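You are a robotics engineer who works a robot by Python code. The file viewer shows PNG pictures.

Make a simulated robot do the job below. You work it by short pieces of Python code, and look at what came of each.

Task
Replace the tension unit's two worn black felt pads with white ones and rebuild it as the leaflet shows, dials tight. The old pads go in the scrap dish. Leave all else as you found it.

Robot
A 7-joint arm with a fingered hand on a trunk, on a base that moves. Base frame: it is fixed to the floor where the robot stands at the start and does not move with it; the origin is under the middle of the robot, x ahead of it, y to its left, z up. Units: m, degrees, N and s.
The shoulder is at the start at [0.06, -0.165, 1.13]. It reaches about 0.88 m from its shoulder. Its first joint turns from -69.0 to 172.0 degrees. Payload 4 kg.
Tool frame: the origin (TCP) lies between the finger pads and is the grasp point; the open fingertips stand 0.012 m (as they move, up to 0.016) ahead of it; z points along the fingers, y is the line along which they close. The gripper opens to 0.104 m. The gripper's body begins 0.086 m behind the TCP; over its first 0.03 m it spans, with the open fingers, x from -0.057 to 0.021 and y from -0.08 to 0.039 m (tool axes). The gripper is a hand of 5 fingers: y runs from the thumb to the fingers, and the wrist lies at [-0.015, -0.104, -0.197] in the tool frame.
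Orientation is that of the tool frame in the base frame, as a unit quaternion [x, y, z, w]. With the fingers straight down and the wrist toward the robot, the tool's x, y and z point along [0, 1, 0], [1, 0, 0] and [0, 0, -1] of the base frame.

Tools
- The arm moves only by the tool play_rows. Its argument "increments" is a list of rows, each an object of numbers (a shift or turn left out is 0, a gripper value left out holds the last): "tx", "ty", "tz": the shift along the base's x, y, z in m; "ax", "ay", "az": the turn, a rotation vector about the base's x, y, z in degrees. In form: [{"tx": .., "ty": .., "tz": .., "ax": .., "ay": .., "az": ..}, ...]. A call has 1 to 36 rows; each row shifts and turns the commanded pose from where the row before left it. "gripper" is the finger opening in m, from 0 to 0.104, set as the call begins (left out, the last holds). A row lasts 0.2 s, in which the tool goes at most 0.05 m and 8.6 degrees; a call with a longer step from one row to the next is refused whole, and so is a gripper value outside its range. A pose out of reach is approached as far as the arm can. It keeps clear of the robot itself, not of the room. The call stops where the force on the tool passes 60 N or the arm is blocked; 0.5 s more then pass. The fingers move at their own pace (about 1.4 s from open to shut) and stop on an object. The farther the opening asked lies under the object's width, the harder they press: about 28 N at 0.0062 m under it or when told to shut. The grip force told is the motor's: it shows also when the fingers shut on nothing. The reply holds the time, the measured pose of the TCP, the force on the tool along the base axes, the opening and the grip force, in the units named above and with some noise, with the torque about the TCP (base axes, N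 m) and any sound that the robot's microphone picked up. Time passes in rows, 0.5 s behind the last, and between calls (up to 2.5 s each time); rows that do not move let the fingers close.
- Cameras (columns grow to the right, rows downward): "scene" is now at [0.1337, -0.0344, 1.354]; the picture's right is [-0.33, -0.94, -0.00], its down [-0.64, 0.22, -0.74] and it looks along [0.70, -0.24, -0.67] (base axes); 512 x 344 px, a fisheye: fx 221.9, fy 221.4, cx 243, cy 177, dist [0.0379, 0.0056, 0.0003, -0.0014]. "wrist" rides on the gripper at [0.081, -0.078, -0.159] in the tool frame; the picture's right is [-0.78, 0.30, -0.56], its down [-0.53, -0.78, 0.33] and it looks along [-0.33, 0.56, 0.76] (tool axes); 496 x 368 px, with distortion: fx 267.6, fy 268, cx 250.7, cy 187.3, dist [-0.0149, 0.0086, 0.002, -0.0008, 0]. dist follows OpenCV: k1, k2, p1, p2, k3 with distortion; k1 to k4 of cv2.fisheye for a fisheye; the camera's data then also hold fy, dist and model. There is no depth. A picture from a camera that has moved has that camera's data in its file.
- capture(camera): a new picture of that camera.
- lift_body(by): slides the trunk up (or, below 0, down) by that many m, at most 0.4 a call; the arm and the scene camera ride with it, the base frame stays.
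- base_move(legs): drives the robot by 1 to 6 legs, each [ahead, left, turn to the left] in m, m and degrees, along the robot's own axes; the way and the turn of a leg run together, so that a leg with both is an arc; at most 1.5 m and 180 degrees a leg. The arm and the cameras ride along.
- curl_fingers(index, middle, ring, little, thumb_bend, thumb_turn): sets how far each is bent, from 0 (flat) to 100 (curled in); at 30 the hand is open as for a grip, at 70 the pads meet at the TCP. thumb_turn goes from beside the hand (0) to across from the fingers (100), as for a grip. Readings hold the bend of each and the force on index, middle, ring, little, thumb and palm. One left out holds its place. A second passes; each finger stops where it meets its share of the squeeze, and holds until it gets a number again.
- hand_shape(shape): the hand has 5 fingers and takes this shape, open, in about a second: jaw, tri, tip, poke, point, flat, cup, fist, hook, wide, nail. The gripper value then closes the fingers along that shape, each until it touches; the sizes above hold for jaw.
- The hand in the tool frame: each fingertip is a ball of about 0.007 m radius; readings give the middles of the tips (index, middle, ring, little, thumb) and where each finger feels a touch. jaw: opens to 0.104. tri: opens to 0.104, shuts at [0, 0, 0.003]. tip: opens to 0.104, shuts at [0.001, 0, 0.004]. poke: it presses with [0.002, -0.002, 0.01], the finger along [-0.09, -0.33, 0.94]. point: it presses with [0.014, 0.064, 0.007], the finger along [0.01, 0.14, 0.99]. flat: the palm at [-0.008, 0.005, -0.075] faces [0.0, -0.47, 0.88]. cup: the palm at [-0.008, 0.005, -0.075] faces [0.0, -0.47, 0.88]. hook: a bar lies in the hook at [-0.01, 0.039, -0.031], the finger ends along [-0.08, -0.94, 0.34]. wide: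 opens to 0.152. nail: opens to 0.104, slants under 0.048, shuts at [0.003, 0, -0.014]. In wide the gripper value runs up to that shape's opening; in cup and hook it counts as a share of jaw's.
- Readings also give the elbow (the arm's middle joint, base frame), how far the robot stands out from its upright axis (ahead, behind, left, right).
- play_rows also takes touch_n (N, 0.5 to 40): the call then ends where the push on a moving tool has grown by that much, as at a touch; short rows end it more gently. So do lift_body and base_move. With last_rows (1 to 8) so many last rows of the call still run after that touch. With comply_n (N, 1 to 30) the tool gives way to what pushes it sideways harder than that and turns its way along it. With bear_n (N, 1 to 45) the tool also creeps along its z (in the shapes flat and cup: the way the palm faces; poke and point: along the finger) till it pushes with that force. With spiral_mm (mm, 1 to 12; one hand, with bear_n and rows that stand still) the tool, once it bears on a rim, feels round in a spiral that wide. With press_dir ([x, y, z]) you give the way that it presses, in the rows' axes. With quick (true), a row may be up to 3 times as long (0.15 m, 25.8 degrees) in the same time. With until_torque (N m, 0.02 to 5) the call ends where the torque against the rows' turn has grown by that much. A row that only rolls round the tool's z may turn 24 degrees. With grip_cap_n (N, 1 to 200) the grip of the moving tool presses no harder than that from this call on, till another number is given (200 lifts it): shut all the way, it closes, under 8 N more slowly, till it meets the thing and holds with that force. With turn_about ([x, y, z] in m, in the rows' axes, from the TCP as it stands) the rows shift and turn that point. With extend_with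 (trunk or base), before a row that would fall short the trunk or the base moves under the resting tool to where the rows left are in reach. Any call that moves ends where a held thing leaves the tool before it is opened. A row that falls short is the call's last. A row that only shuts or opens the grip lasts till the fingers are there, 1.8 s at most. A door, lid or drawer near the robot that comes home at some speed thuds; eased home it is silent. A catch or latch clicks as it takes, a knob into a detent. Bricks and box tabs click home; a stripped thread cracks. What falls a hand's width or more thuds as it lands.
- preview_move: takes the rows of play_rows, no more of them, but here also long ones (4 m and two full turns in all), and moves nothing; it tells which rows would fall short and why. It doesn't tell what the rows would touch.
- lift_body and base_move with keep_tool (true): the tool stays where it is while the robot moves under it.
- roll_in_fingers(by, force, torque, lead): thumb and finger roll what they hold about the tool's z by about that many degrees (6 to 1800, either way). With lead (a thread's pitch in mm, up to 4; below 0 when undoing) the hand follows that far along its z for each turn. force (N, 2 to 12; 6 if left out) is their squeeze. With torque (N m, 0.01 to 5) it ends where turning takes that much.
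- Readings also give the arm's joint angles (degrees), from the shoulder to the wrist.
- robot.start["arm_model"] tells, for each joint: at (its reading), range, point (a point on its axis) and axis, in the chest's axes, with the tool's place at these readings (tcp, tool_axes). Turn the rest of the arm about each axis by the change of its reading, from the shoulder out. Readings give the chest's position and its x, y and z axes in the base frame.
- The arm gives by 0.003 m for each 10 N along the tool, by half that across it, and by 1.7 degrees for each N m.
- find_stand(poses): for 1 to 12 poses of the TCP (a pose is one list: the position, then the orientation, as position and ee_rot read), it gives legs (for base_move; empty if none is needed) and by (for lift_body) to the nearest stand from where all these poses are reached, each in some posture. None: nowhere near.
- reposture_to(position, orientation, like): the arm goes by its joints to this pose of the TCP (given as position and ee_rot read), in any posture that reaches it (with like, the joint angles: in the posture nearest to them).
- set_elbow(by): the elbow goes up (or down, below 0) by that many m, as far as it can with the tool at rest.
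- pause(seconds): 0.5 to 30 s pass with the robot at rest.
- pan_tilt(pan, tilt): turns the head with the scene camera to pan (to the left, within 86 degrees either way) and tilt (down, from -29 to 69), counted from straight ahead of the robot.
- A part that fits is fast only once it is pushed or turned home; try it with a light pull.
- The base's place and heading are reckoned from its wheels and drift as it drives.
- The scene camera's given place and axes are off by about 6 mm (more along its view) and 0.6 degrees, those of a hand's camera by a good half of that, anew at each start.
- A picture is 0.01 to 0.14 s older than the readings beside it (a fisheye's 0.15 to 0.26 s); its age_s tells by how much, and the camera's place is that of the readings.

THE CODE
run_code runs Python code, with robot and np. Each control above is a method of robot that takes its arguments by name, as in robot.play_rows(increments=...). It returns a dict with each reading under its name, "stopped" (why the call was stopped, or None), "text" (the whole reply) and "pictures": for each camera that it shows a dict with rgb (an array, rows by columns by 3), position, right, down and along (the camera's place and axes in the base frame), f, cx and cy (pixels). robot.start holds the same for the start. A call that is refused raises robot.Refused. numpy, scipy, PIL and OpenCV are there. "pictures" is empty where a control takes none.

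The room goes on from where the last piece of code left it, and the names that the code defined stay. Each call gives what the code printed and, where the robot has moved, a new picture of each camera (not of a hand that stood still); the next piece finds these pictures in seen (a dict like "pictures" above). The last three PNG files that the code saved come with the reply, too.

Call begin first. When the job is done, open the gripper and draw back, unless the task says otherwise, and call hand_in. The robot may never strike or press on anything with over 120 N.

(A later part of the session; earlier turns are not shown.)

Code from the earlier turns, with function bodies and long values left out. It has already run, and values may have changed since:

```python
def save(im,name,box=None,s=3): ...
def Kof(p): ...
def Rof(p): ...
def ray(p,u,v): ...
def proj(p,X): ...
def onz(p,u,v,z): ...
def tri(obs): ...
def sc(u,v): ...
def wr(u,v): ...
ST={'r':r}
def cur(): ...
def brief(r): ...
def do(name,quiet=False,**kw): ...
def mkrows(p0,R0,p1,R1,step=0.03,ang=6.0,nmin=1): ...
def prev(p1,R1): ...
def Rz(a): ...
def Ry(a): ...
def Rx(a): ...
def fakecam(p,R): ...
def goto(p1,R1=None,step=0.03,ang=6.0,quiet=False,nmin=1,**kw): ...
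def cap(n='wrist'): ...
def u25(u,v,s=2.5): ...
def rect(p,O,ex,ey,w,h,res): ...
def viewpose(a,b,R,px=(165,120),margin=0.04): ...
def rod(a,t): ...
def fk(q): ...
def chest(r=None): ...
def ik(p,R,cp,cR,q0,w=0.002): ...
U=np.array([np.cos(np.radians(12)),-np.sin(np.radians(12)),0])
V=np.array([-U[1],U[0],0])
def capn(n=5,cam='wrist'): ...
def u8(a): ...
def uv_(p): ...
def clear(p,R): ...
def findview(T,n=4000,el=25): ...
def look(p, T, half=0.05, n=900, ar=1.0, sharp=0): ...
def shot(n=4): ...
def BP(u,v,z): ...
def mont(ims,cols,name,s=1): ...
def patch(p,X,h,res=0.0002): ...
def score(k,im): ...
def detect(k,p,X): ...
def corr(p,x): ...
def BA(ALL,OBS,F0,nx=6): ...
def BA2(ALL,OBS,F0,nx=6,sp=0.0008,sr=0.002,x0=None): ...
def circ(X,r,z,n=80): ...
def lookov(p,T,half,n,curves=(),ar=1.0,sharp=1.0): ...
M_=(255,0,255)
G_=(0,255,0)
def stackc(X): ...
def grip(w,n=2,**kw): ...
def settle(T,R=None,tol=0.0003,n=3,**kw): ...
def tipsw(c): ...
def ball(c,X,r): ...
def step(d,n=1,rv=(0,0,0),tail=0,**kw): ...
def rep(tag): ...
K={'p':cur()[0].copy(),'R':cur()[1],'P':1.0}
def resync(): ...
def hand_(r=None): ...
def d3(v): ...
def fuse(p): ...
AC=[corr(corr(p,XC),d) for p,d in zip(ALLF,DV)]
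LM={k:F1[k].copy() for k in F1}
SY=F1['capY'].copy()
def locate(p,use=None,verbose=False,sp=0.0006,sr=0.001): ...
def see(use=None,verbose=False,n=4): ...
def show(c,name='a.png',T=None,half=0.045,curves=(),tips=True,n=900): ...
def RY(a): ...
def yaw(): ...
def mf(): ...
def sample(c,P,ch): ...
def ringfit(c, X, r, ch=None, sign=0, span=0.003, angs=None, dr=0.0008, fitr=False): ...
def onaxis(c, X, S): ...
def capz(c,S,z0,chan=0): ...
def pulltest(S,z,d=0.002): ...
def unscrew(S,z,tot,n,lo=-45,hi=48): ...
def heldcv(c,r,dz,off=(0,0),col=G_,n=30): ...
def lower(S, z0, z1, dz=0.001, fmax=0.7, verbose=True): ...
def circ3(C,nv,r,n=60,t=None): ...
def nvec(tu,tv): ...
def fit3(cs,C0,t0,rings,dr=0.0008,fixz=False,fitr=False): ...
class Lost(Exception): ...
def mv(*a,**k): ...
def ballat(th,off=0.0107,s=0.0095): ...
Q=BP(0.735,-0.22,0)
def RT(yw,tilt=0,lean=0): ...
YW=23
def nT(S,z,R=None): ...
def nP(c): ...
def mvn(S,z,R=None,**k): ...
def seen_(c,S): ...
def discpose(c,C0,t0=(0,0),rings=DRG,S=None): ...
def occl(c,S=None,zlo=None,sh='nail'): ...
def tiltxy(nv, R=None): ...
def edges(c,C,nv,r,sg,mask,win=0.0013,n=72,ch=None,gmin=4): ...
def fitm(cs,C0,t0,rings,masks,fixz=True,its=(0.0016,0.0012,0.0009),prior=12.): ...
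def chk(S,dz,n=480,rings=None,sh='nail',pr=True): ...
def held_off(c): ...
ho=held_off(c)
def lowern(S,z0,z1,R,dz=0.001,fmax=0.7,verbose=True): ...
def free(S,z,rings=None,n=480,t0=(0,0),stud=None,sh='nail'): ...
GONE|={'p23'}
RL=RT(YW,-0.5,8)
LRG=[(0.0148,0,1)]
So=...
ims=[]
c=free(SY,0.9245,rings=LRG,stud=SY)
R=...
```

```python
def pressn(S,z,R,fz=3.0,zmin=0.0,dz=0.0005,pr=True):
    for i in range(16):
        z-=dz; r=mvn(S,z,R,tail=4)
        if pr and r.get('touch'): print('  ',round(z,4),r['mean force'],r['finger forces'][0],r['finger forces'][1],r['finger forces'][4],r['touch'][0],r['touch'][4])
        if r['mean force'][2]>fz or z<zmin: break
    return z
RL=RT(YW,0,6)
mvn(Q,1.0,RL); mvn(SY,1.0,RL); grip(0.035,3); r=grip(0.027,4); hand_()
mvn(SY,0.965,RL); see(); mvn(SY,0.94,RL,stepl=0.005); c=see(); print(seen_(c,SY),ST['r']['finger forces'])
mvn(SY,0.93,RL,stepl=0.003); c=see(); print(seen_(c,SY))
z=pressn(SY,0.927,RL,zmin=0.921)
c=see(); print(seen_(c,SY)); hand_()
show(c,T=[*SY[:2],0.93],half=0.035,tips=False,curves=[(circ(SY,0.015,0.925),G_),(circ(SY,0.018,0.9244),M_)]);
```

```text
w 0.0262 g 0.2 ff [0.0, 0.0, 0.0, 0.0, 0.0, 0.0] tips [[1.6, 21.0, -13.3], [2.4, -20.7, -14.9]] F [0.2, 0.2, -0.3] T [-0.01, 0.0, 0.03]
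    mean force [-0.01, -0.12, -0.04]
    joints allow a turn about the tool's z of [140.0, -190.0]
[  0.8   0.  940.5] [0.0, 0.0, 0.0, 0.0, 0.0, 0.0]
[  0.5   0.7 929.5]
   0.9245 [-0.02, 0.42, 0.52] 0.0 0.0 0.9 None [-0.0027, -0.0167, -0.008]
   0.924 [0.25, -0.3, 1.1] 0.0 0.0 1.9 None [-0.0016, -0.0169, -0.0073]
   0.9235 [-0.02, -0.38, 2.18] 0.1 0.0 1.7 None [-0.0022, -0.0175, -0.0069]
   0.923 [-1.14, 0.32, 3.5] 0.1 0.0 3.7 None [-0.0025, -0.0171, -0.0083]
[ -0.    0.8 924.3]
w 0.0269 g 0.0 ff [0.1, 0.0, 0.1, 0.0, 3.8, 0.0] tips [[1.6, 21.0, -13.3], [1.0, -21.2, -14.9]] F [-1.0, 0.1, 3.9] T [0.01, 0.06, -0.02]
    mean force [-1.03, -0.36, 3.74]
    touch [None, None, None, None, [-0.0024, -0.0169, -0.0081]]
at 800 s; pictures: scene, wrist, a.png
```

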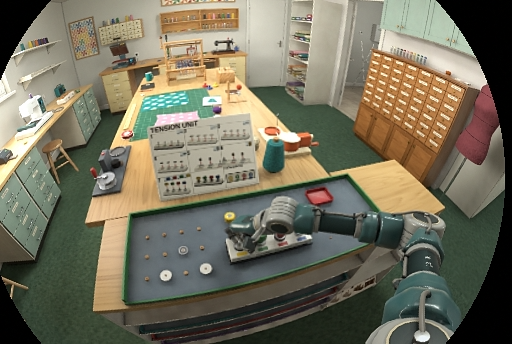

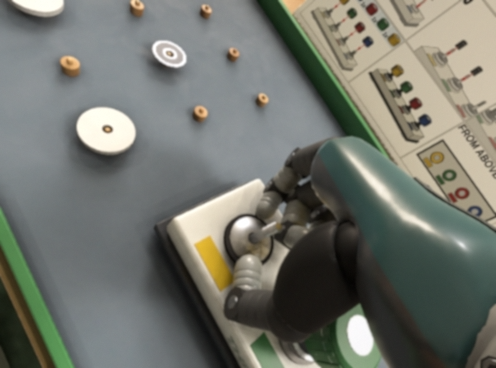

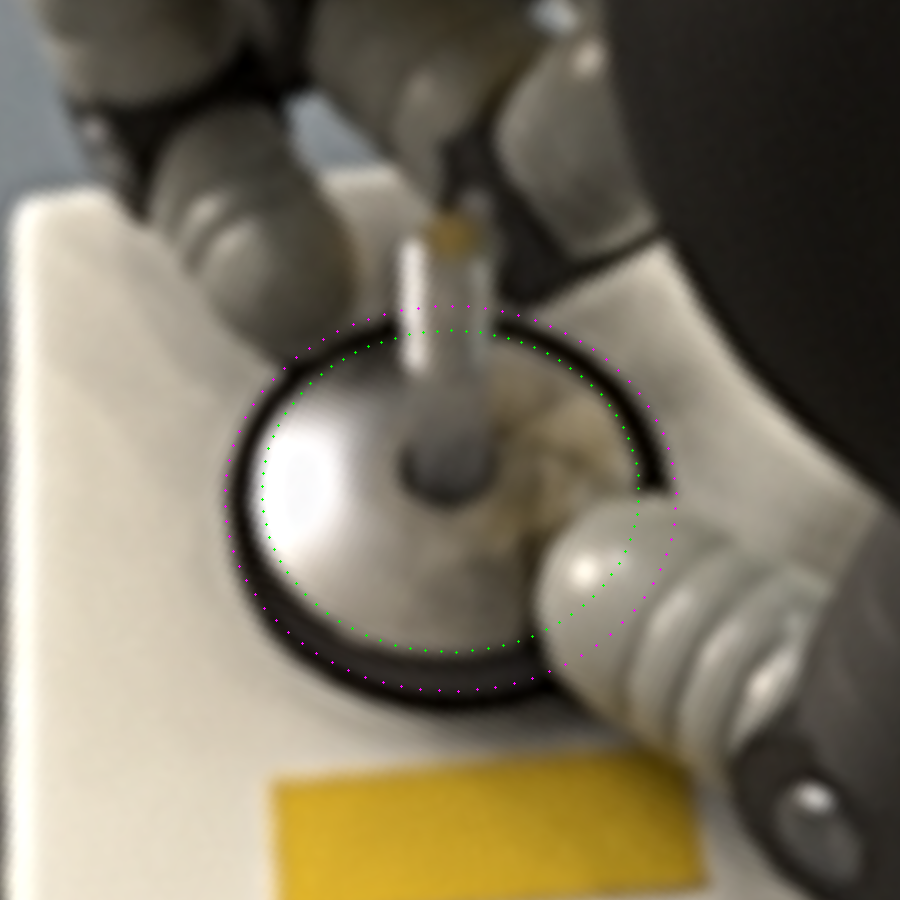

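```python
mvn(SY,0.931,RL,stepl=0.003); grip(0.032,3); grip(0.025,4); hand_()
RL=RT(YW,1.0,6); mvn(SY,0.931,RL); c=see(); print(seen_(c,SY)); mvn(SY,0.929,RL); c=see(); print(seen_(c,SY))
z=pressn(SY,0.927,RL,zmin=0.921)
c=see(); print(seen_(c,SY)); hand_()
```

```text
w 0.025 g 0.0 ff [0.1, 0.0, 0.0, 0.1, 0.1, 0.0] tips [[2.3, 19.2, -13.7], [2.2, -19.9, -15.3]] F [0.6, 0.5, 0.0] T [-0.01, 0.03, 0.0]
    mean force [-0.02, 0.04, -0.03]
    joints allow a turn about the tool's z of [140.0, -190.0]
[  0.2   0.1 930.5]
[  0.5   0.3 929.1]
   0.925 [-0.2, -0.18, 0.67] 0.6 0.0 0.0 [0.0059, 0.0159, -0.0069] None
   0.9245 [0.18, 0.33, 1.89] 1.7 0.0 0.1 [0.0052, 0.0167, -0.0059] None
   0.924 [0.69, -0.24, 3.14] 3.2 0.0 0.1 [0.0065, 0.0167, -0.007] None
[  0.2   0.2 924.5]
w 0.0252 g 0.1 ff [3.3, 0.1, 0.0, 0.0, 0.0, 0.1] tips [[1.9, 20.0, -14.5], [2.2, -19.9, -15.3]] F [0.5, -1.1, 2.4] T [0.03, 0.0, -0.02]
    mean force [0.68, -0.51, 3.49]
    touch [[0.0057, 0.0162, -0.0066], None, None, None, None]
at 813 s; pictures: scene, wrist
```

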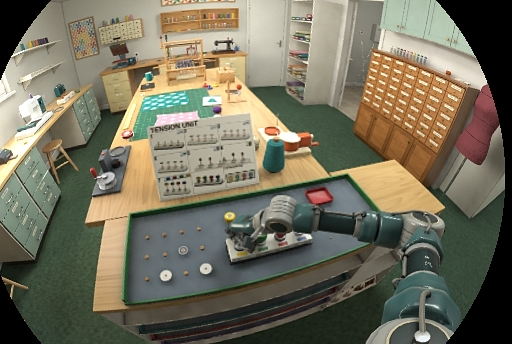

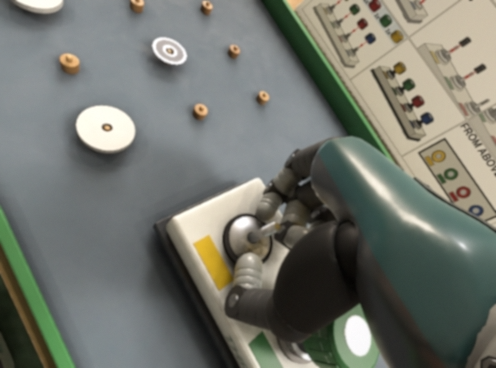

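```python
def balance(S,z,tilt,lean,n=5):
    for i in range(n):
        ff=ST['r']['finger forces']; a,b=ff[0],ff[4]
        if min(a,b)>0.8: break
        tilt+=-0.6 if a>b else 0.6
        if a+b<2.5: z-=0.0003
        if a+b>5: z+=0.0003
        r=mvn(S,z,RT(YW,tilt,lean),tail=4); print('  tilt',round(tilt,1),round(z,4),r['mean force'],r['finger forces'],r.get('touch'))
    return z,tilt
z,tilt=balance(SY,z,1.0,6); RL=RT(YW,tilt,6)
grip(0.012,10,grip_cap_n=5); hand_()
ims=[]; chk(SY,0.0005,rings=LRG)
for zz in (0.928,0.934):
    mvn(SY,zz,RL,stepl=0.002); c=chk(SY,0.0005,rings=LRG)
mont(ims,3,'a.png')
```

```text
tilt 0.4 0.924 [0.57, 0.38, 3.09] [3.3, 0.0, 0.0, 0.0, 0.0, 0.1] [[0.0054, 0.0156, -0.0071], None, None, None, None]
  tilt -0.2 0.924 [0.6, -0.3, 3.59] [3.3, 0.1, 0.1, 0.1, 0.0, 0.1] [[0.0055, 0.0161, -0.0071], None, None, None, None]
  tilt -0.8 0.924 [-0.45, 0.22, 3.9] [1.2, 0.1, 0.1, 0.0, 2.9, 0.1] [[0.006, 0.0156, -0.0059], None, None, None, [-0.0015, -0.0169, -0.0084]]
w 0.0235 g 4.9 ff [7.0, 0.0, 0.0, 0.1, 7.9, 0.0] tips [[3.0, 19.9, -14.3], [3.1, -19.6, -15.1]] F [0.7, -1.1, 4.3] T [0.0, 0.04, -0.02]
    mean force [0.22, -0.62, 4.19]
    touch [[0.0018, 0.015, -0.0069], None, None, None, [0.0016, -0.0148, -0.0072]]
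    joints allow a turn about the tool's z of [140.0, -190.0]
nail [  0.2  -0.9 924.3] off [ 1.6  0.8 -0.3] tilt xy [ 4.1 -1. ] 0.17 w 0.0235 ff 7.0 0.1 8.0 F [0.76, -0.69, 3.64] touch [[0.0017, 0.0153, -0.0071], [0.0006, -0.0143, -0.0082]]
nail [  0.   -0.6 926.8] off [ 1.6  0.2 -0.3] tilt xy [ 3.  -0.9] 0.18 w 0.0227 ff 4.9 0.1 4.0 F [1.74, -2.39, 0.12] touch [[0.0013, 0.014, -0.007], [0.0045, -0.0134, -0.0077]]
nail [  0.   -0.8 933.2] off [ 1.6 -0.  -0.3] tilt xy [ 2.3 -2.4] 0.1 w 0.0223 ff 4.7 0.0 3.6 F [2.16, -2.83, -0.9] touch [[0.0011, 0.0138, -0.0072], [0.0038, -0.0143, -0.0069]]
at 822 s; pictures: scene, wrist, a.png
```

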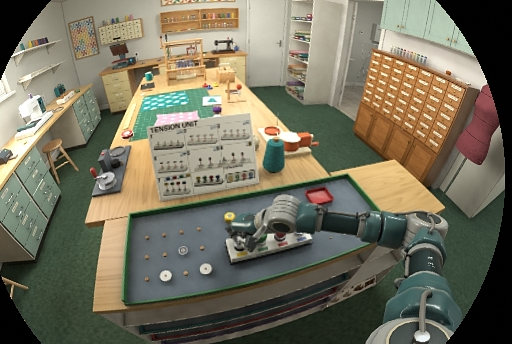

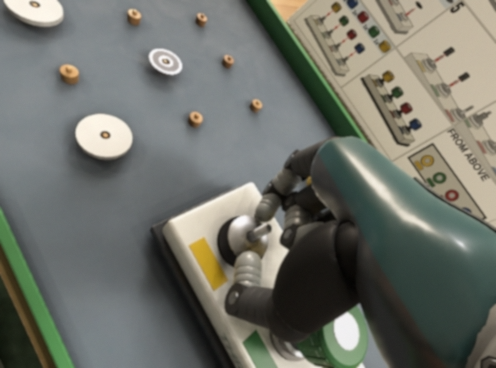

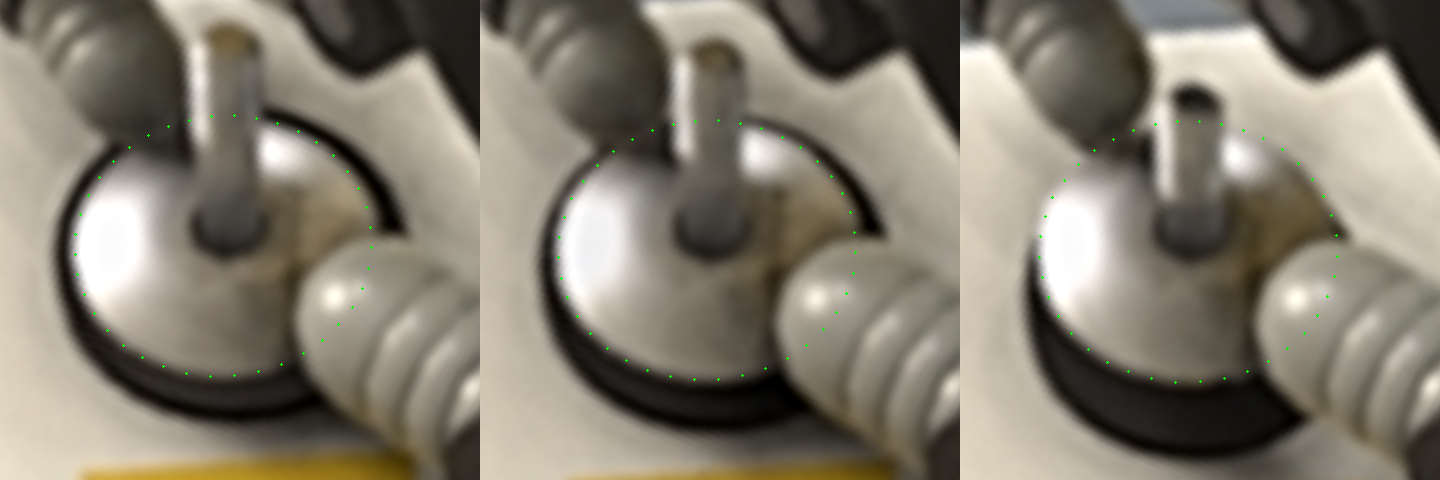

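```python
def null(So,z,R,thr=0.45,n=6):
    for i in range(n):
        f=mf(); d=np.array([f[0],f[1],0]); m=np.linalg.norm(d)
        if m<thr: break
        So=So+d/m*min(0.0008,0.0004+m*0.0001); mvn(So,z,R)
    return So
So=null(SY.copy(),0.934,RL); print(d3(So-SY)); ims=[]
c=chk(SY,0.0005,rings=LRG)
for zz in (0.938,0.942,0.946):
    mvn(So,zz,RL,stepl=0.001); So=null(So,zz,RL); c=chk(SY,0.0005,rings=LRG)
mont(ims,4,'a.png')
```

```text
[ 0.8 -1.1  0. ]
nail [  0.8  -0.6 934.3] off [ 1.8 -0.4 -0.3] tilt xy [ 1. -2.] 0.09 w 0.022 ff 2.7 0.0 2.9 F [-0.27, -0.3, -0.16] touch [[0.0006, 0.0143, -0.0065], [0.0033, -0.0142, -0.007]]
nail [ -0.   -0.5 937.9] off [ 1.5 -0.4 -0.3] tilt xy [ 1.4 -1.7] 0.08 w 0.022 ff 3.4 0.0 3.2 F [0.39, -0.54, 0.47] touch [[0.0005, 0.0143, -0.0079], [0.003, -0.0141, -0.0069]]
nail [  0.1  -0.2 942.4] off [ 1.3 -0.4 -0.4] tilt xy [ 1.4 -1.9] 0.09 w 0.0219 ff 3.2 0.1 3.1 F [-0.16, -0.25, -0.35] touch [[0.0007, 0.0143, -0.007], [0.0029, -0.014, -0.0076]]
nail [  0.1  -0.4 946.1] off [ 1.4 -0.4 -0.4] tilt xy [ 1.1 -1.2] 0.11 w 0.0219 ff 3.1 0.0 3.0 F [-0.08, -0.03, -0.04] touch [[0.0002, 0.0137, -0.0064], [0.0037, -0.0134, -0.0067]]
at 835 s; pictures: scene, wrist, a.png
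```

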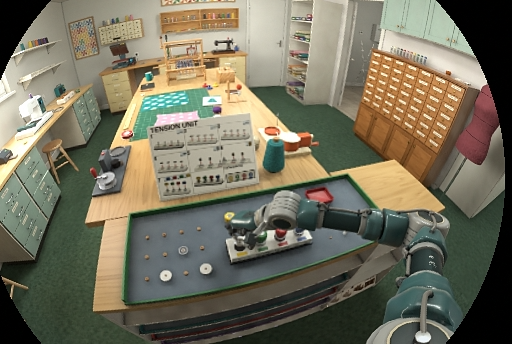

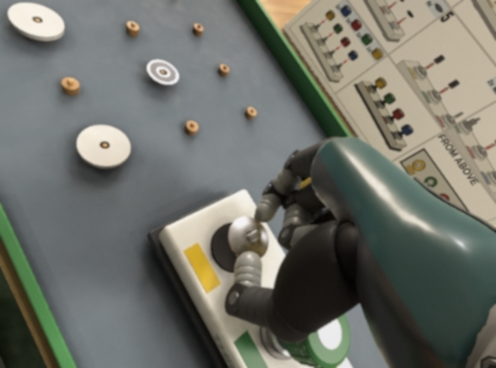

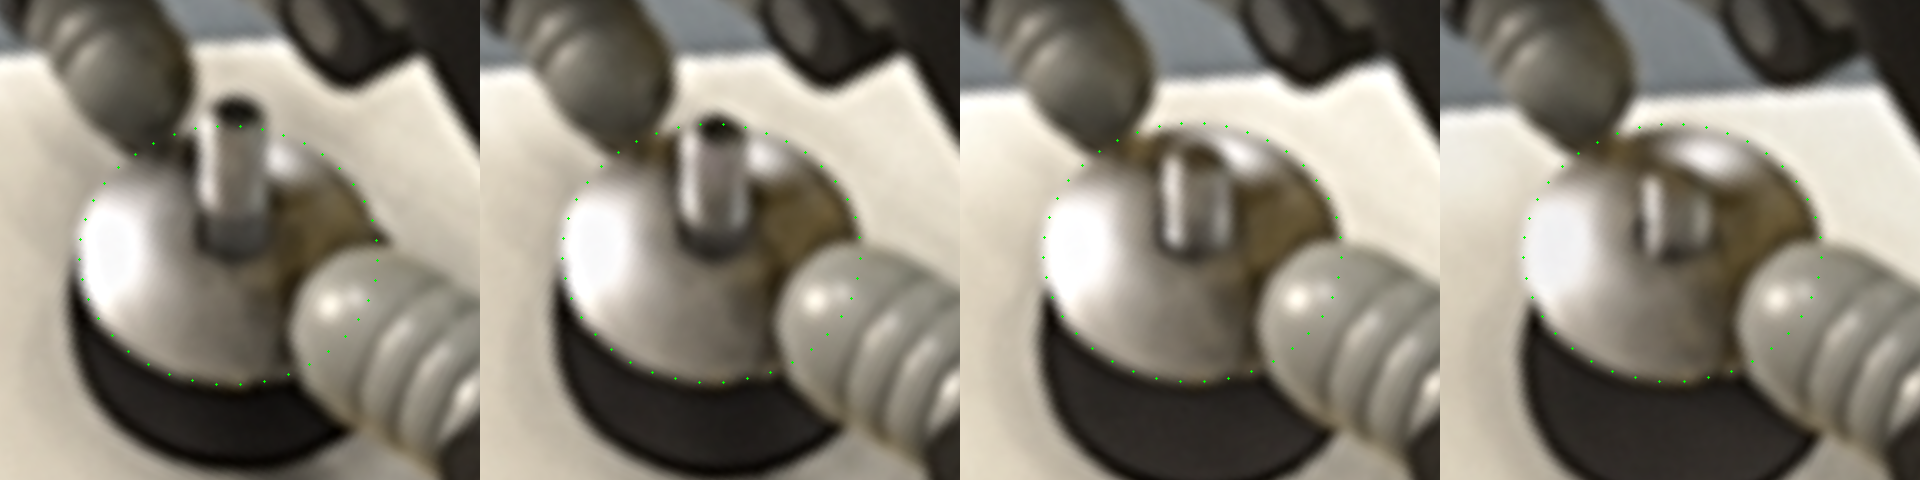

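```python
ims=[]
for zz in (0.950,0.954,0.959):
    mvn(So,zz,RL,stepl=0.001); So=null(So,zz,RL); c=chk(SY,0.0005,rings=LRG)
ims=ims[-1:]
mvn(So,0.966,RL,stepl=0.002); c=chk(None,0.0005,rings=LRG)
PB=LM['p34'].copy(); ho=RL.apply([0.0008,0,0])*[1,1,0]
mvn(So+V*0.03+U*0.02,0.972,RL,stepl=0.006); mvn(PB-ho,0.965,RL,stepl=0.01); mvn(PB-ho,0.92,RL,stepl=0.008); c=chk(None,0.0005,rings=LRG); print(d3(c['C']-PB))
mvn(PB-ho,0.904,RL,stepl=0.004); c=chk(None,0.0005,rings=LRG); print(d3(c['C']-PB),c['nlm'],ST['r']['joint angles'])
mont(ims,4,'a.png')
```

```text
nail [  0.4  -0.1 950.2] off [ 1.2 -0.3 -0.4] tilt xy [ 0.1 -6.9] 0.11 w 0.0219 ff 2.9 0.1 3.2 F [-0.44, -0.59, -0.68] touch [[-0.0005, 0.0137, -0.0069], [0.0026, -0.0135, -0.0069]]
nail [  0.3  -1.4 954.9] off [ 1.6 -0.7 -0.3] tilt xy [ 1.2 -2. ] 0.1 w 0.0219 ff 3.0 0.0 2.8 F [-0.2, -0.18, -0.1] touch [[-0.0002, 0.014, -0.0076], [0.0023, -0.0141, -0.0076]]
nail [  0.7  -0.7 959.3] off [ 1.6 -0.7 -0.3] tilt xy [ 0.8 -1.7] 0.08 w 0.0219 ff 3.0 0.0 2.9 F [-0.17, -0.22, -0.2] touch [[-0.0004, 0.0146, -0.0068], [0.0017, -0.0139, -0.0065]]
nail [  0.    0.  966.1] off [ 1.5 -0.8 -0.4] tilt xy [ 0.2 -2.9] 0.08 w 0.0219 ff 2.8 0.1 2.8 F [0.05, 0.18, -0.2] touch [[-0.0003, 0.0137, -0.0066], [0.0021, -0.0146, -0.0076]]
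nail [  0.    0.  919.4] off [ 1.5 -0.  -0.3] tilt xy [1.1 2.7] 0.07 w 0.0219 ff 2.8 0.0 2.8 F [-0.14, 0.19, -0.11] touch [[-0.0003, 0.0142, -0.0071], [0.0019, -0.014, -0.0075]]
[ 1.3  0.3 28. ]
nail [  0.   0. 904.] off [ 1.5 -0.3 -0.3] tilt xy [ 1.1 -0.2] 0.1 w 0.0219 ff 2.7 0.0 2.8 F [0.07, -0.13, -0.12] touch [[0.0003, 0.014, -0.0073], [0.0015, -0.0134, -0.0071]]
[ 0.2  0.7 12.6] 5 [61.3, 30.0, -78.3, 81.2, 59.3, -45.4, 20.6]
at 853 s; pictures: scene, wrist, a.png
```

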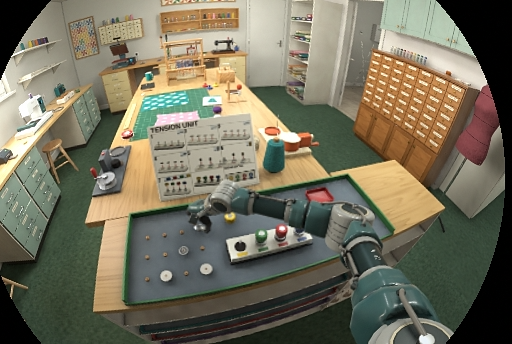

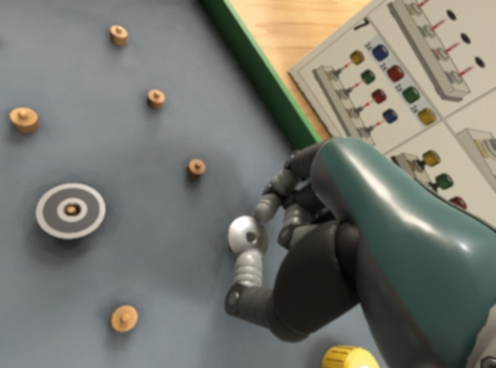

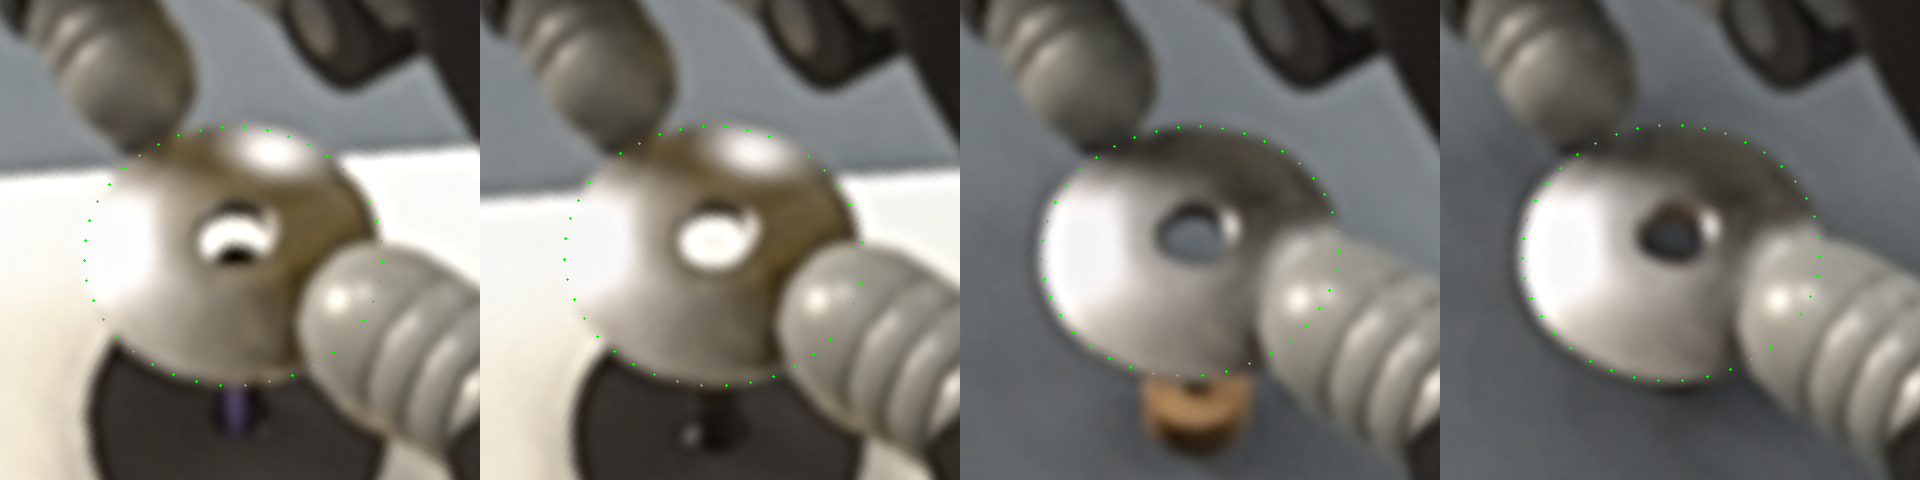

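```python
z,hit=lowern(PB-ho,0.901,0.8935,RL,dz=0.0008,fmax=0.5)
ims=[]; c=chk(None,0.0005,rings=LRG); print(d3(c['C']-PB))
mont(ims,1,'a.png')
```

```text
z 0.9002 [ 0.1  -0.06  0.06]
  z 0.8994 [ 0.16 -0.01 -0.05]
  z 0.8986 [-0.31  0.22  0.  ]
  z 0.8978 [ 0.18 -0.12 -0.23]
  z 0.897 [ 0.36 -0.94  0.59]
nail [  0.    0.  897.3] off [ 1.8 -0.1 -0.3] tilt xy [ 1.  -1.3] 0.08 w 0.0219 ff 2.8 0.0 3.3 F [-0.1, -1.47, 0.91] touch [[0.0005, 0.0143, -0.0078], [0.0018, -0.0139, -0.0071]]
[-0.5  1.5  5.9]
at 860 s; pictures: scene, wrist, a.png
```

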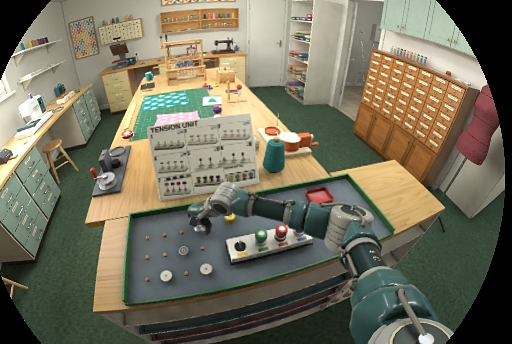

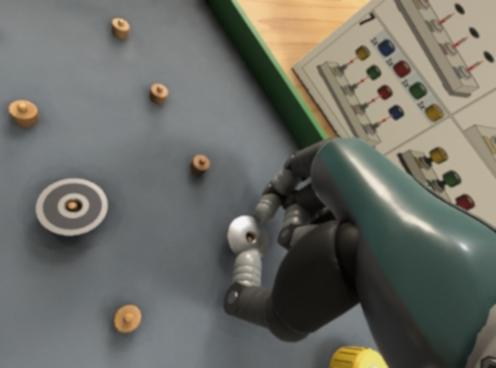

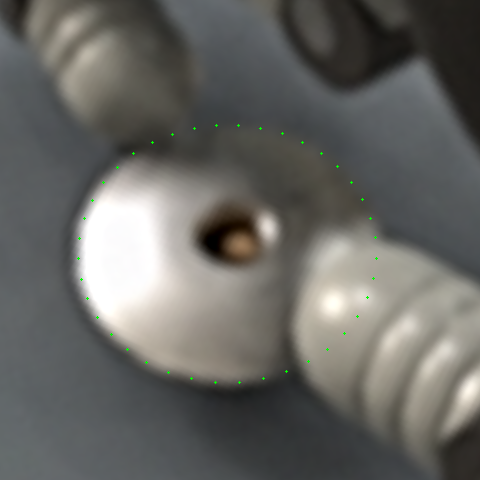

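```python
Po=PB-ho-V*0.0012+U*0.0002
mvn(Po,0.897,RL); print(mf())
z,hit=lowern(Po,0.897,0.8935,RL,dz=0.0007,fmax=0.5)
ims=[]; c=chk(None,0.0005,rings=LRG); print(d3(c['C']-PB))
if hit:
    grip(0.03,4); grip(0.042,4); free(PB,0.8955,rings=LRG)
    mvn(Po,0.925,RL,stepl=0.005); free(PB,0.8955,rings=LRG)
mont(ims,3,'a.png')
```

```text
[-0.38  0.33  0.07]
  z 0.8963 [-0.17 -0.33 -0.22]
  z 0.8956 [-1.43  0.23  0.1 ]
  z 0.8949 [-1.34  0.52  0.61]
nail [  0.    0.  895.2] off [ 1.5 -0.1 -0.3] tilt xy [ 0.3 -0.3] 0.1 w 0.022 ff 3.3 0.1 4.5 F [-1.58, -0.03, 0.33] touch [[0.0003, 0.0139, -0.0069], [0.0026, -0.0139, -0.0075]]
[ 0.4 -0.5  3.7]
free off [ 0.4 -0.6  0. ] tilt xy [ 1.5 -1.6] 0.21
free off [ 0.3 -0.3  0. ] tilt xy [-0.5 -1.7] 0.1
at 871 s; pictures: scene, wrist, a.png
```

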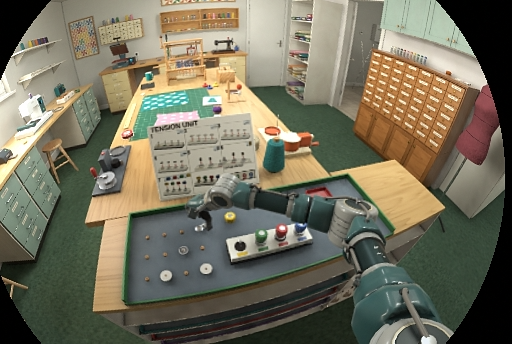

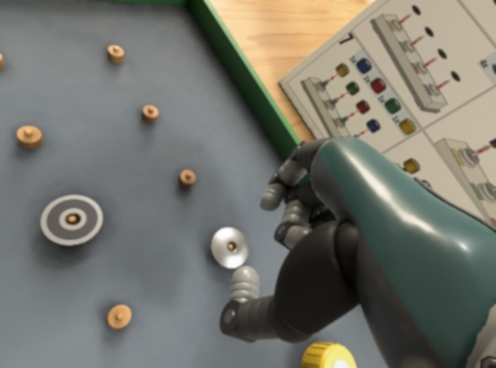

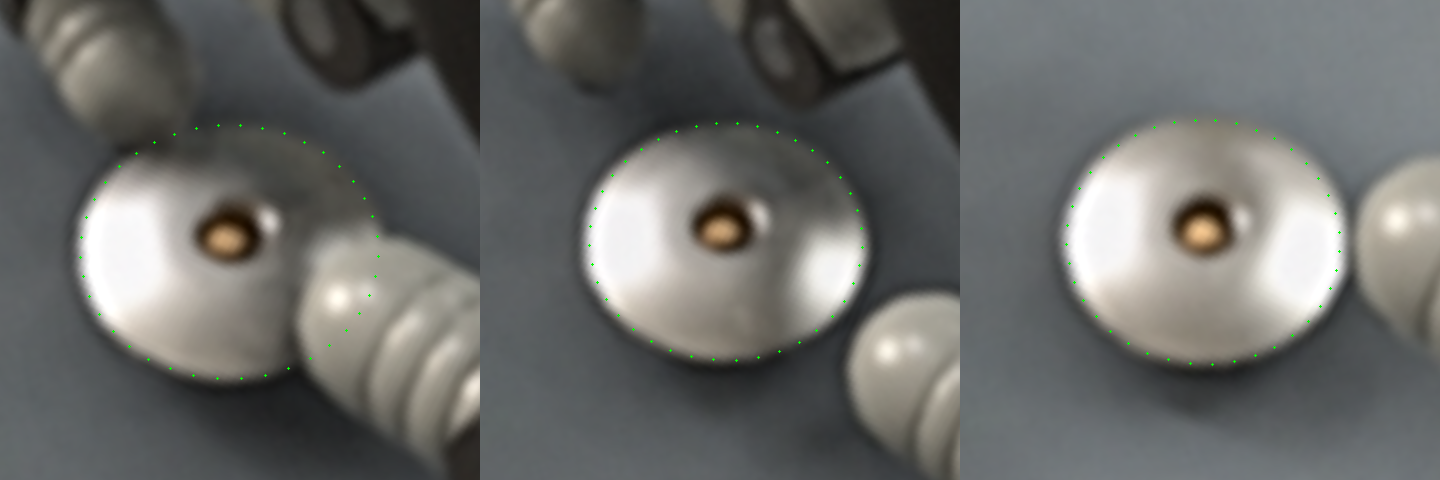

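```python
GONE|={'p34'}
RL=RT(YW,-0.6,6)
mvn(Po,0.985,RL); mvn(SY,0.985,RL); grip(0.044,3); see(); mvn(SY,0.965,RL); 
PRG=[(0.0178,0,1)]
ims=[]; c=free(SY,0.9244,rings=[(0.0178,1,1)],stud=SY)
mvn(SY,0.94,RL,stepl=0.005); c=see(); print(seen_(c,SY),ST['r']['finger forces'])
mvn(SY,0.926,RL,stepl=0.003,touch_n=3); c=see(); print(seen_(c,SY),ST['r']['finger forces'])
z=pressn(SY,0.9225,RL,fz=1.0,zmin=0.918)
grip(0.018,12,grip_cap_n=4); hand_()
chk(SY,0.004,rings=PRG)
mvn(SY,0.925,RL,stepl=0.0015); c=chk(SY,0.004,rings=PRG)
mont(ims,3,'a.png')
```

```text
free off [-1.5 -0.3 -0. ] tilt xy [ 1.7 -3.4] 0.09
[ -0.1   0.3 941.3] [0.1, 0.1, 0.1, 0.0, 0.0, 0.0]
[ -0.6   1.  925.4] [0.0, 0.0, 0.0, 0.0, 0.0, 0.0]
   0.9215 [0.5, 0.17, 1.03] 0.1 0.0 1.4 None [-0.0032, -0.0247, -0.0066]
w 0.0282 g 3.9 ff [5.0, 0.1, 0.1, 0.0, 4.1, 0.1] tips [[2.6, 19.2, -14.2], [0.9, -24.7, -14.7]] F [1.1, -1.1, 2.1] T [0.04, 0.01, 0.03]
    mean force [0.81, -0.41, 2.15]
    touch [[0.0002, 0.0151, -0.0096], None, None, None, [-0.0019, -0.0183, -0.0078]]
    joints allow a turn about the tool's z of [140.0, -190.0]
nail [  0.2   0.5 922.1] off [ 1.  -2.1 -3.9] tilt xy [-3.3 -0.9] 0.13 w 0.0282 ff 5.0 0.0 4.0 F [1.24, -0.61, 2.45] touch [[0.0001, 0.015, -0.0083], [-0.0024, -0.0185, -0.0083]]
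nail [  0.2   0.8 925. ] off [ 1.3 -2.3 -3.9] tilt xy [-2.3 -2.9] 0.14 w 0.0277 ff 4.1 0.1 2.8 F [1.78, -0.79, -0.86] touch [[-0.0007, 0.0162, -0.0074], [-0.0018, -0.0175, -0.0071]]
at 887 s; pictures: scene, wrist, a.png
```

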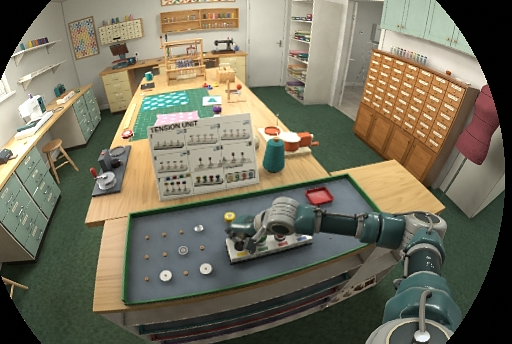

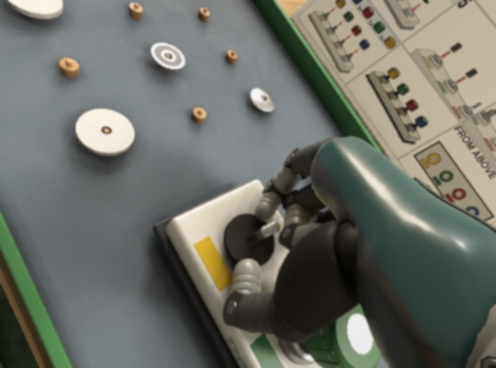

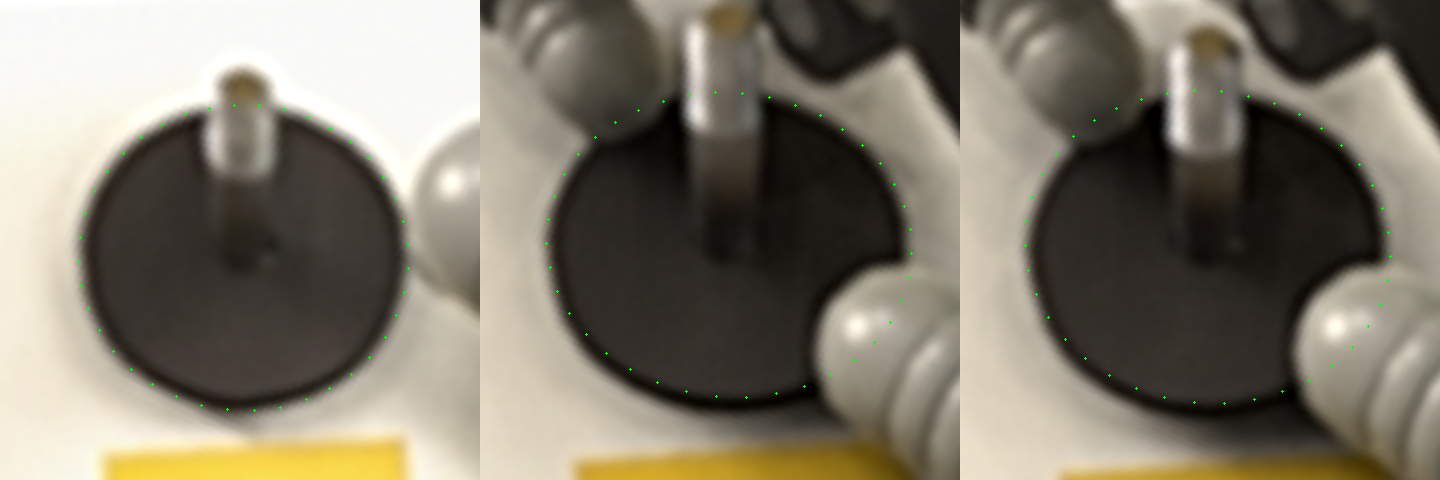

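```python
PRG=[(0.018,0,1)]
def liftoff(S,So,z0,R,dz,rings,zs=None,z1=0.959):
    So=null(So,z0,R); print(d3(So-S)); c=chk(S,dz,rings=rings); z=z0
    while z<z1:
        z+=0.004; mvn(So,z,R,stepl=0.001); So=null(So,z,R); c=chk(S,dz,rings=rings)
    return So,c
ims=[]; So,c=liftoff(SY,SY.copy(),0.925,RL,0.002,PRG)
mvn(So,0.967,RL,stepl=0.002); c=chk(None,0.002,rings=PRG)
mont([ims[0],ims[3],ims[-2],ims[-1]],4,'a.png')
D0=[tri([(AC[9],197,144),(AC[10],117,112)]),tri([(AC[9],227,105),(AC[10],159,69)]),tri([(AC[9],279,146),(AC[10],235,121)])]
print([d3(d[0]) for d in D0])
for px in [(119,112),(159,68),(235,121),(205,177),(177,125)]: print(d3(onz(AC[10],*px,0.90)))
```

```text
[1.  0.1 0. ]
nail [  0.7   0.5 924.8] off [ 0.6 -1.7 -2. ] tilt xy [0.9 1.3] 0.11 w 0.0278 ff 3.9 0.0 3.8 F [-0.31, 0.27, -0.21] touch [[-0.001, 0.0144, -0.0077], [-0.0018, -0.0173, -0.0069]]
nail [  1.4   0.3 928.5] off [ 1.3 -3.2 -1.9] tilt xy [ 5.  -4.9] 0.08 w 0.0278 ff 4.7 0.0 4.2 F [0.55, 0.94, -0.05] touch [[-0.001, 0.0151, -0.0088], [-0.0021, -0.0193, -0.007]]
nail [  1.2   0.5 933.6] off [ 0.7 -1.9 -2. ] tilt xy [ 1.  -4.4] 0.15 w 0.0278 ff 4.4 0.0 4.4 F [0.05, -0.26, 0.37] touch [[-0.0018, 0.0151, -0.0084], [-0.0034, -0.0187, -0.007]]
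nail [  1.4   0.9 936.4] off [ 0.6 -2.5 -2. ] tilt xy [3.6 1.3] 0.17 w 0.0278 ff 4.4 0.1 4.4 F [-0.32, -0.18, -0.02] touch [[-0.0025, 0.0149, -0.0076], [-0.0027, -0.019, -0.0071]]
nail [  1.    0.7 941.2] off [ 0.1 -2.4 -2. ] tilt xy [4.6 1.8] 0.17 w 0.0284 ff 4.7 0.0 4.3 F [0.01, 0.97, -0.18] touch [[-0.0014, 0.0148, -0.0078], [-0.0023, -0.0192, -0.0079]]
nail [  0.8   0.6 944.9] off [ 0.8 -1.6 -1.9] tilt xy [3.6 0.4] 0.18 w 0.0282 ff 3.8 0.0 3.9 F [-0.21, -0.52, 0.23] touch [[-0.001, 0.0152, -0.0076], [-0.0027, -0.0189, -0.0069]]
nail [  0.9   2.2 949.6] off [-0.7 -2.5 -2.1] tilt xy [-0.7  0.1] 0.22 w 0.0285 ff 3.5 0.0 3.6 F [-0.18, 0.0, -0.01] touch [[-0.0012, 0.0137, -0.008], [-0.0028, -0.019, -0.007]]
nail [  0.9   1.8 953.6] off [-0.8 -2.6 -2.1] tilt xy [-1.1 -0.3] 0.18 w 0.0285 ff 3.6 0.0 3.6 F [0.28, 0.19, -0.12] touch [[-0.002, 0.0147, -0.0075], [-0.0033, -0.0184, -0.0071]]
nail [  1.7   1.3 957.1] off [-0.7 -2.7 -2.1] tilt xy [-1.4 -1.4] 0.13 w 0.0285 ff 3.4 0.0 4.0 F [-0.63, -0.12, 0.05] touch [[-0.0018, 0.0141, -0.0083], [-0.0029, -0.0191, -0.0072]]
nail [  1.4   1.8 961.5] off [-0.1 -2.3 -2.1] tilt xy [1.6 1. ] 0.16 w 0.0287 ff 3.7 0.0 3.7 F [-0.16, -0.06, 0.09] touch [[-0.0017, 0.0141, -0.0084], [-0.0025, -0.0191, -0.0072]]
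nail [  0.   0. 968.] off [-0.7 -2.9 -2.1] tilt xy [-0.8 -0.9] 0.19 w 0.0287 ff 3.7 0.0 3.8 F [0.11, 0.14, -0.26] touch [[-0.002, 0.0143, -0.0085], [-0.0021, -0.0197, -0.0074]]
[array([ 736.7, -431.1,  896.7]), array([ 793.4, -435.9,  916.5]), array([ 813.4, -527.9,  901.3])]
[ 736.3 -432.7  900. ]
[ 809.5 -431.9  900. ]
[ 816.3 -528.1  900. ]
[ 729.2 -527.5  900. ]
[ 761.9 -478.6  900. ]
at 921 s; pictures: scene, wrist, a.png
```

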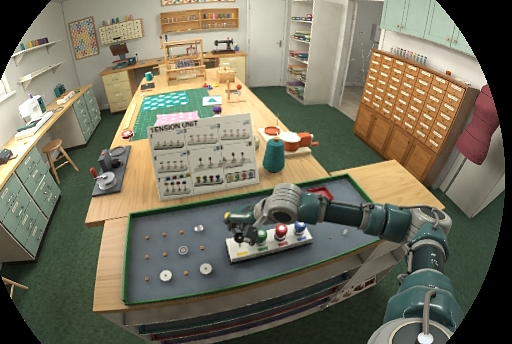

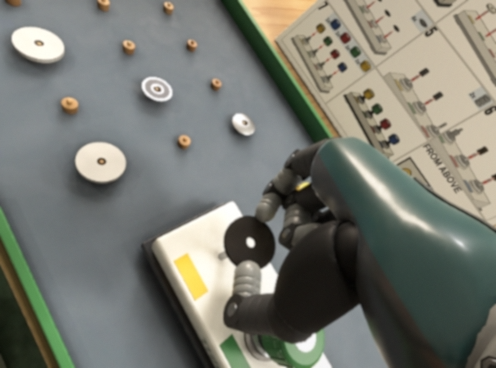

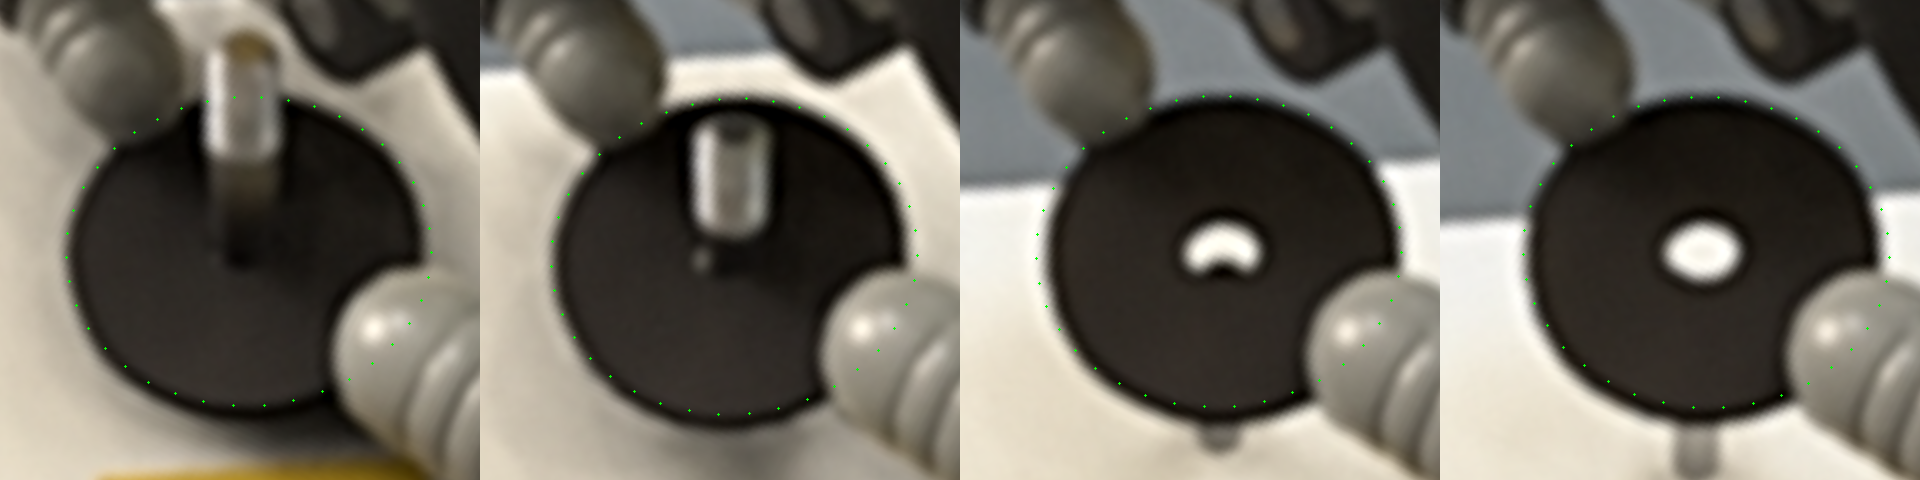

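```python
DS=BP(0.778,-0.462,0)
print(prev(nT(DS,0.90,RL),RL)[:200])
mvn(So,0.995,RL,stepl=0.008); mvn(BP(0.72,-0.14,0),0.995,RL,stepl=0.012); mvn(DS,0.995,RL,stepl=0.015); mvn(DS,0.93,RL,stepl=0.01)
c=see(); hand_(); print(ST['r']['joint angles'],ST['r']['elbow']); show(c,half=0.08,tips=False,curves=[(circ(DS,0.018,0.889),G_)]);
```

```text
would fall short: row 9 (row 9: the arm is stretched; short by 0.02 m and 0.0 degrees; the last pose is in reach with the trunk moved by -0.1 m; with extend_with the robot looks for a place from which
  off by [ 0.2 -1.  36.5]
w 0.028 g 3.9 ff [4.5, 0.0, 0.0, 0.0, 4.4, 0.0] tips [[3.6, 18.5, -14.5], [1.5, -23.9, -15.2]] F [0.7, -0.3, 0.1] T [0.0, -0.02, 0.02]
    mean force [0.05, 0.3, 0.05]
    touch [[-0.0021, 0.0155, -0.0077], None, None, None, [-0.0021, -0.0193, -0.0063]]
[72.3, 41.7, -58.9, 13.8, 106.1, -72.5, -71.3] [0.3568, -0.4602, 1.2117]
at 931 s; pictures: scene, wrist, a.png
```

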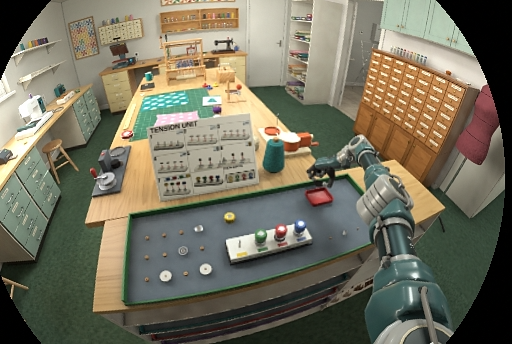

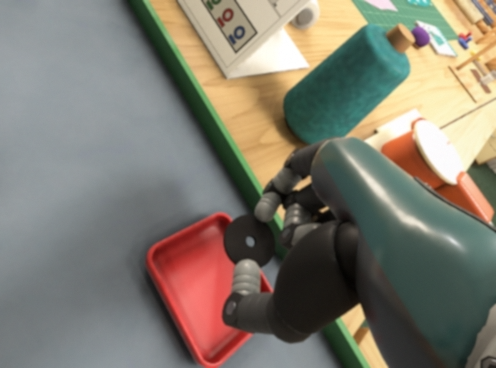

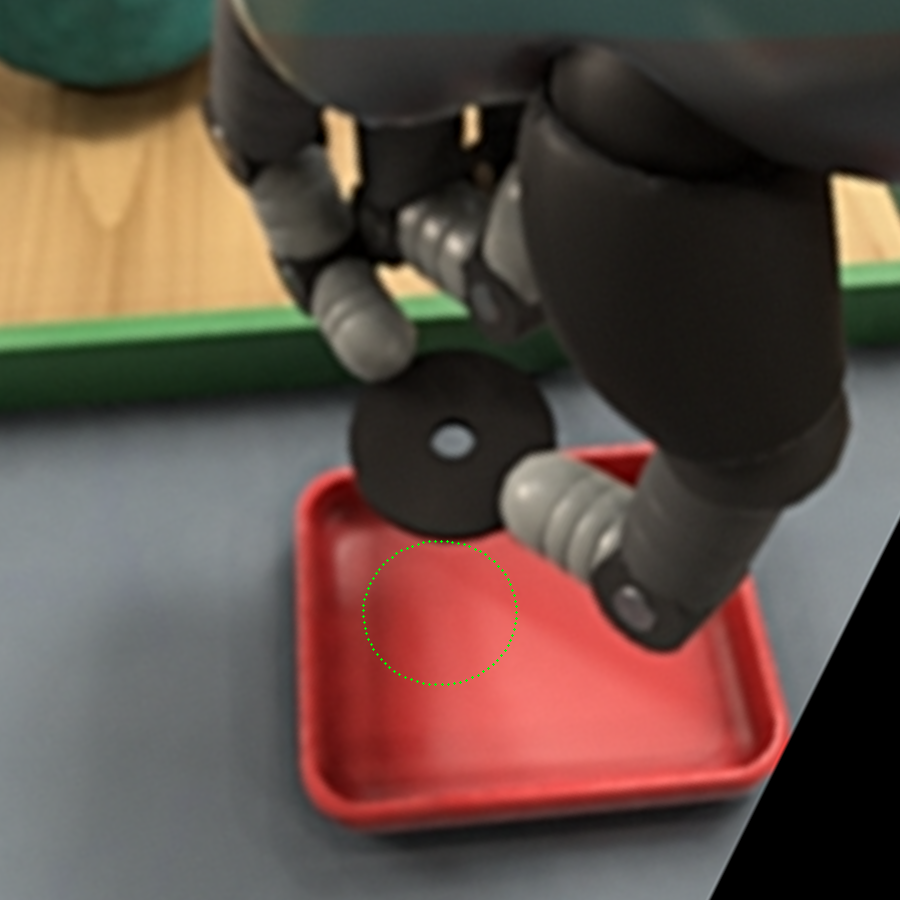

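```python
resync(); RDs=RT(-22,-0.6,5); DS=BP(0.779,-0.464,0)
pv=prev(nT(DS,0.965,RDs),RDs); print(pv[:100]); 
mvn(DS,0.965,RDs,ang=4); print(ST['r']['joint angles'])
pv=prev(nT(DS,0.892,RDs),RDs); print(pv[:100])
if pv.startswith('every'):
    mvn(DS,0.915,RDs,stepl=0.008); c=see(); hand_(); print(seen_(c,DS)); ims=[show(c,None,half=0.07,n=700,tips=False,curves=[(circ(DS,0.018,0.889),G_)])]
    mvn(DS,0.892,RDs,stepl=0.001,touch_n=1.5); c=see(); hand_(); print(seen_(c,DS)); ims.append(show(c,None,half=0.07,n=700,tips=False,curves=[(circ(DS,0.018,0.889),G_)]))
    mont(ims,2,'a.png')
```

```text
every row is in reach
fingertips at the last pose, as now bent (base frame): [[0.681, -0.62, 0.974],
  off by [-3.   3.1  1.2]
[65.5, 62.8, -74.1, 64.1, 78.9, -41.7, 14.0]
every row is in reach
fingertips at the last pose, as now bent (base frame): [[0.683, -0.624, 0.9], 
w 0.028 g 3.4 ff [4.3, 0.0, 0.0, 0.1, 4.5, 0.0] tips [[3.6, 18.5, -14.5], [1.5, -23.9, -15.2]] F [0.7, -0.4, 0.3] T [0.0, 0.0, 0.02]
    mean force [-0.61, 0.24, -0.34]
    touch [[-0.0022, 0.015, -0.0082], None, None, None, [-0.0027, -0.0194, -0.0064]]
[  1.4  -1.3 914.4]
STOP: stopped in row 12: the force on the tool changed by as much as was asked; the commanded pose now lies on the row's line, as far along as the tool got
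  off by [ 0.4  0.  12.3]
w 0.0281 g 4.1 ff [5.3, 0.0, 0.1, 0.0, 4.5, 0.0] tips [[3.6, 18.5, -14.5], [1.5, -23.9, -15.2]] F [0.3, 0.7, 1.2] T [-0.01, -0.03, 0.02]
    mean force [-0.13, -0.04, 0.64]
    touch [[-0.0014, 0.0161, -0.0083], None, None, None, [-0.0018, -0.019, -0.0082]]
[  0.6   0.6 904.7]
at 940 s; pictures: scene, wrist, a.png
```

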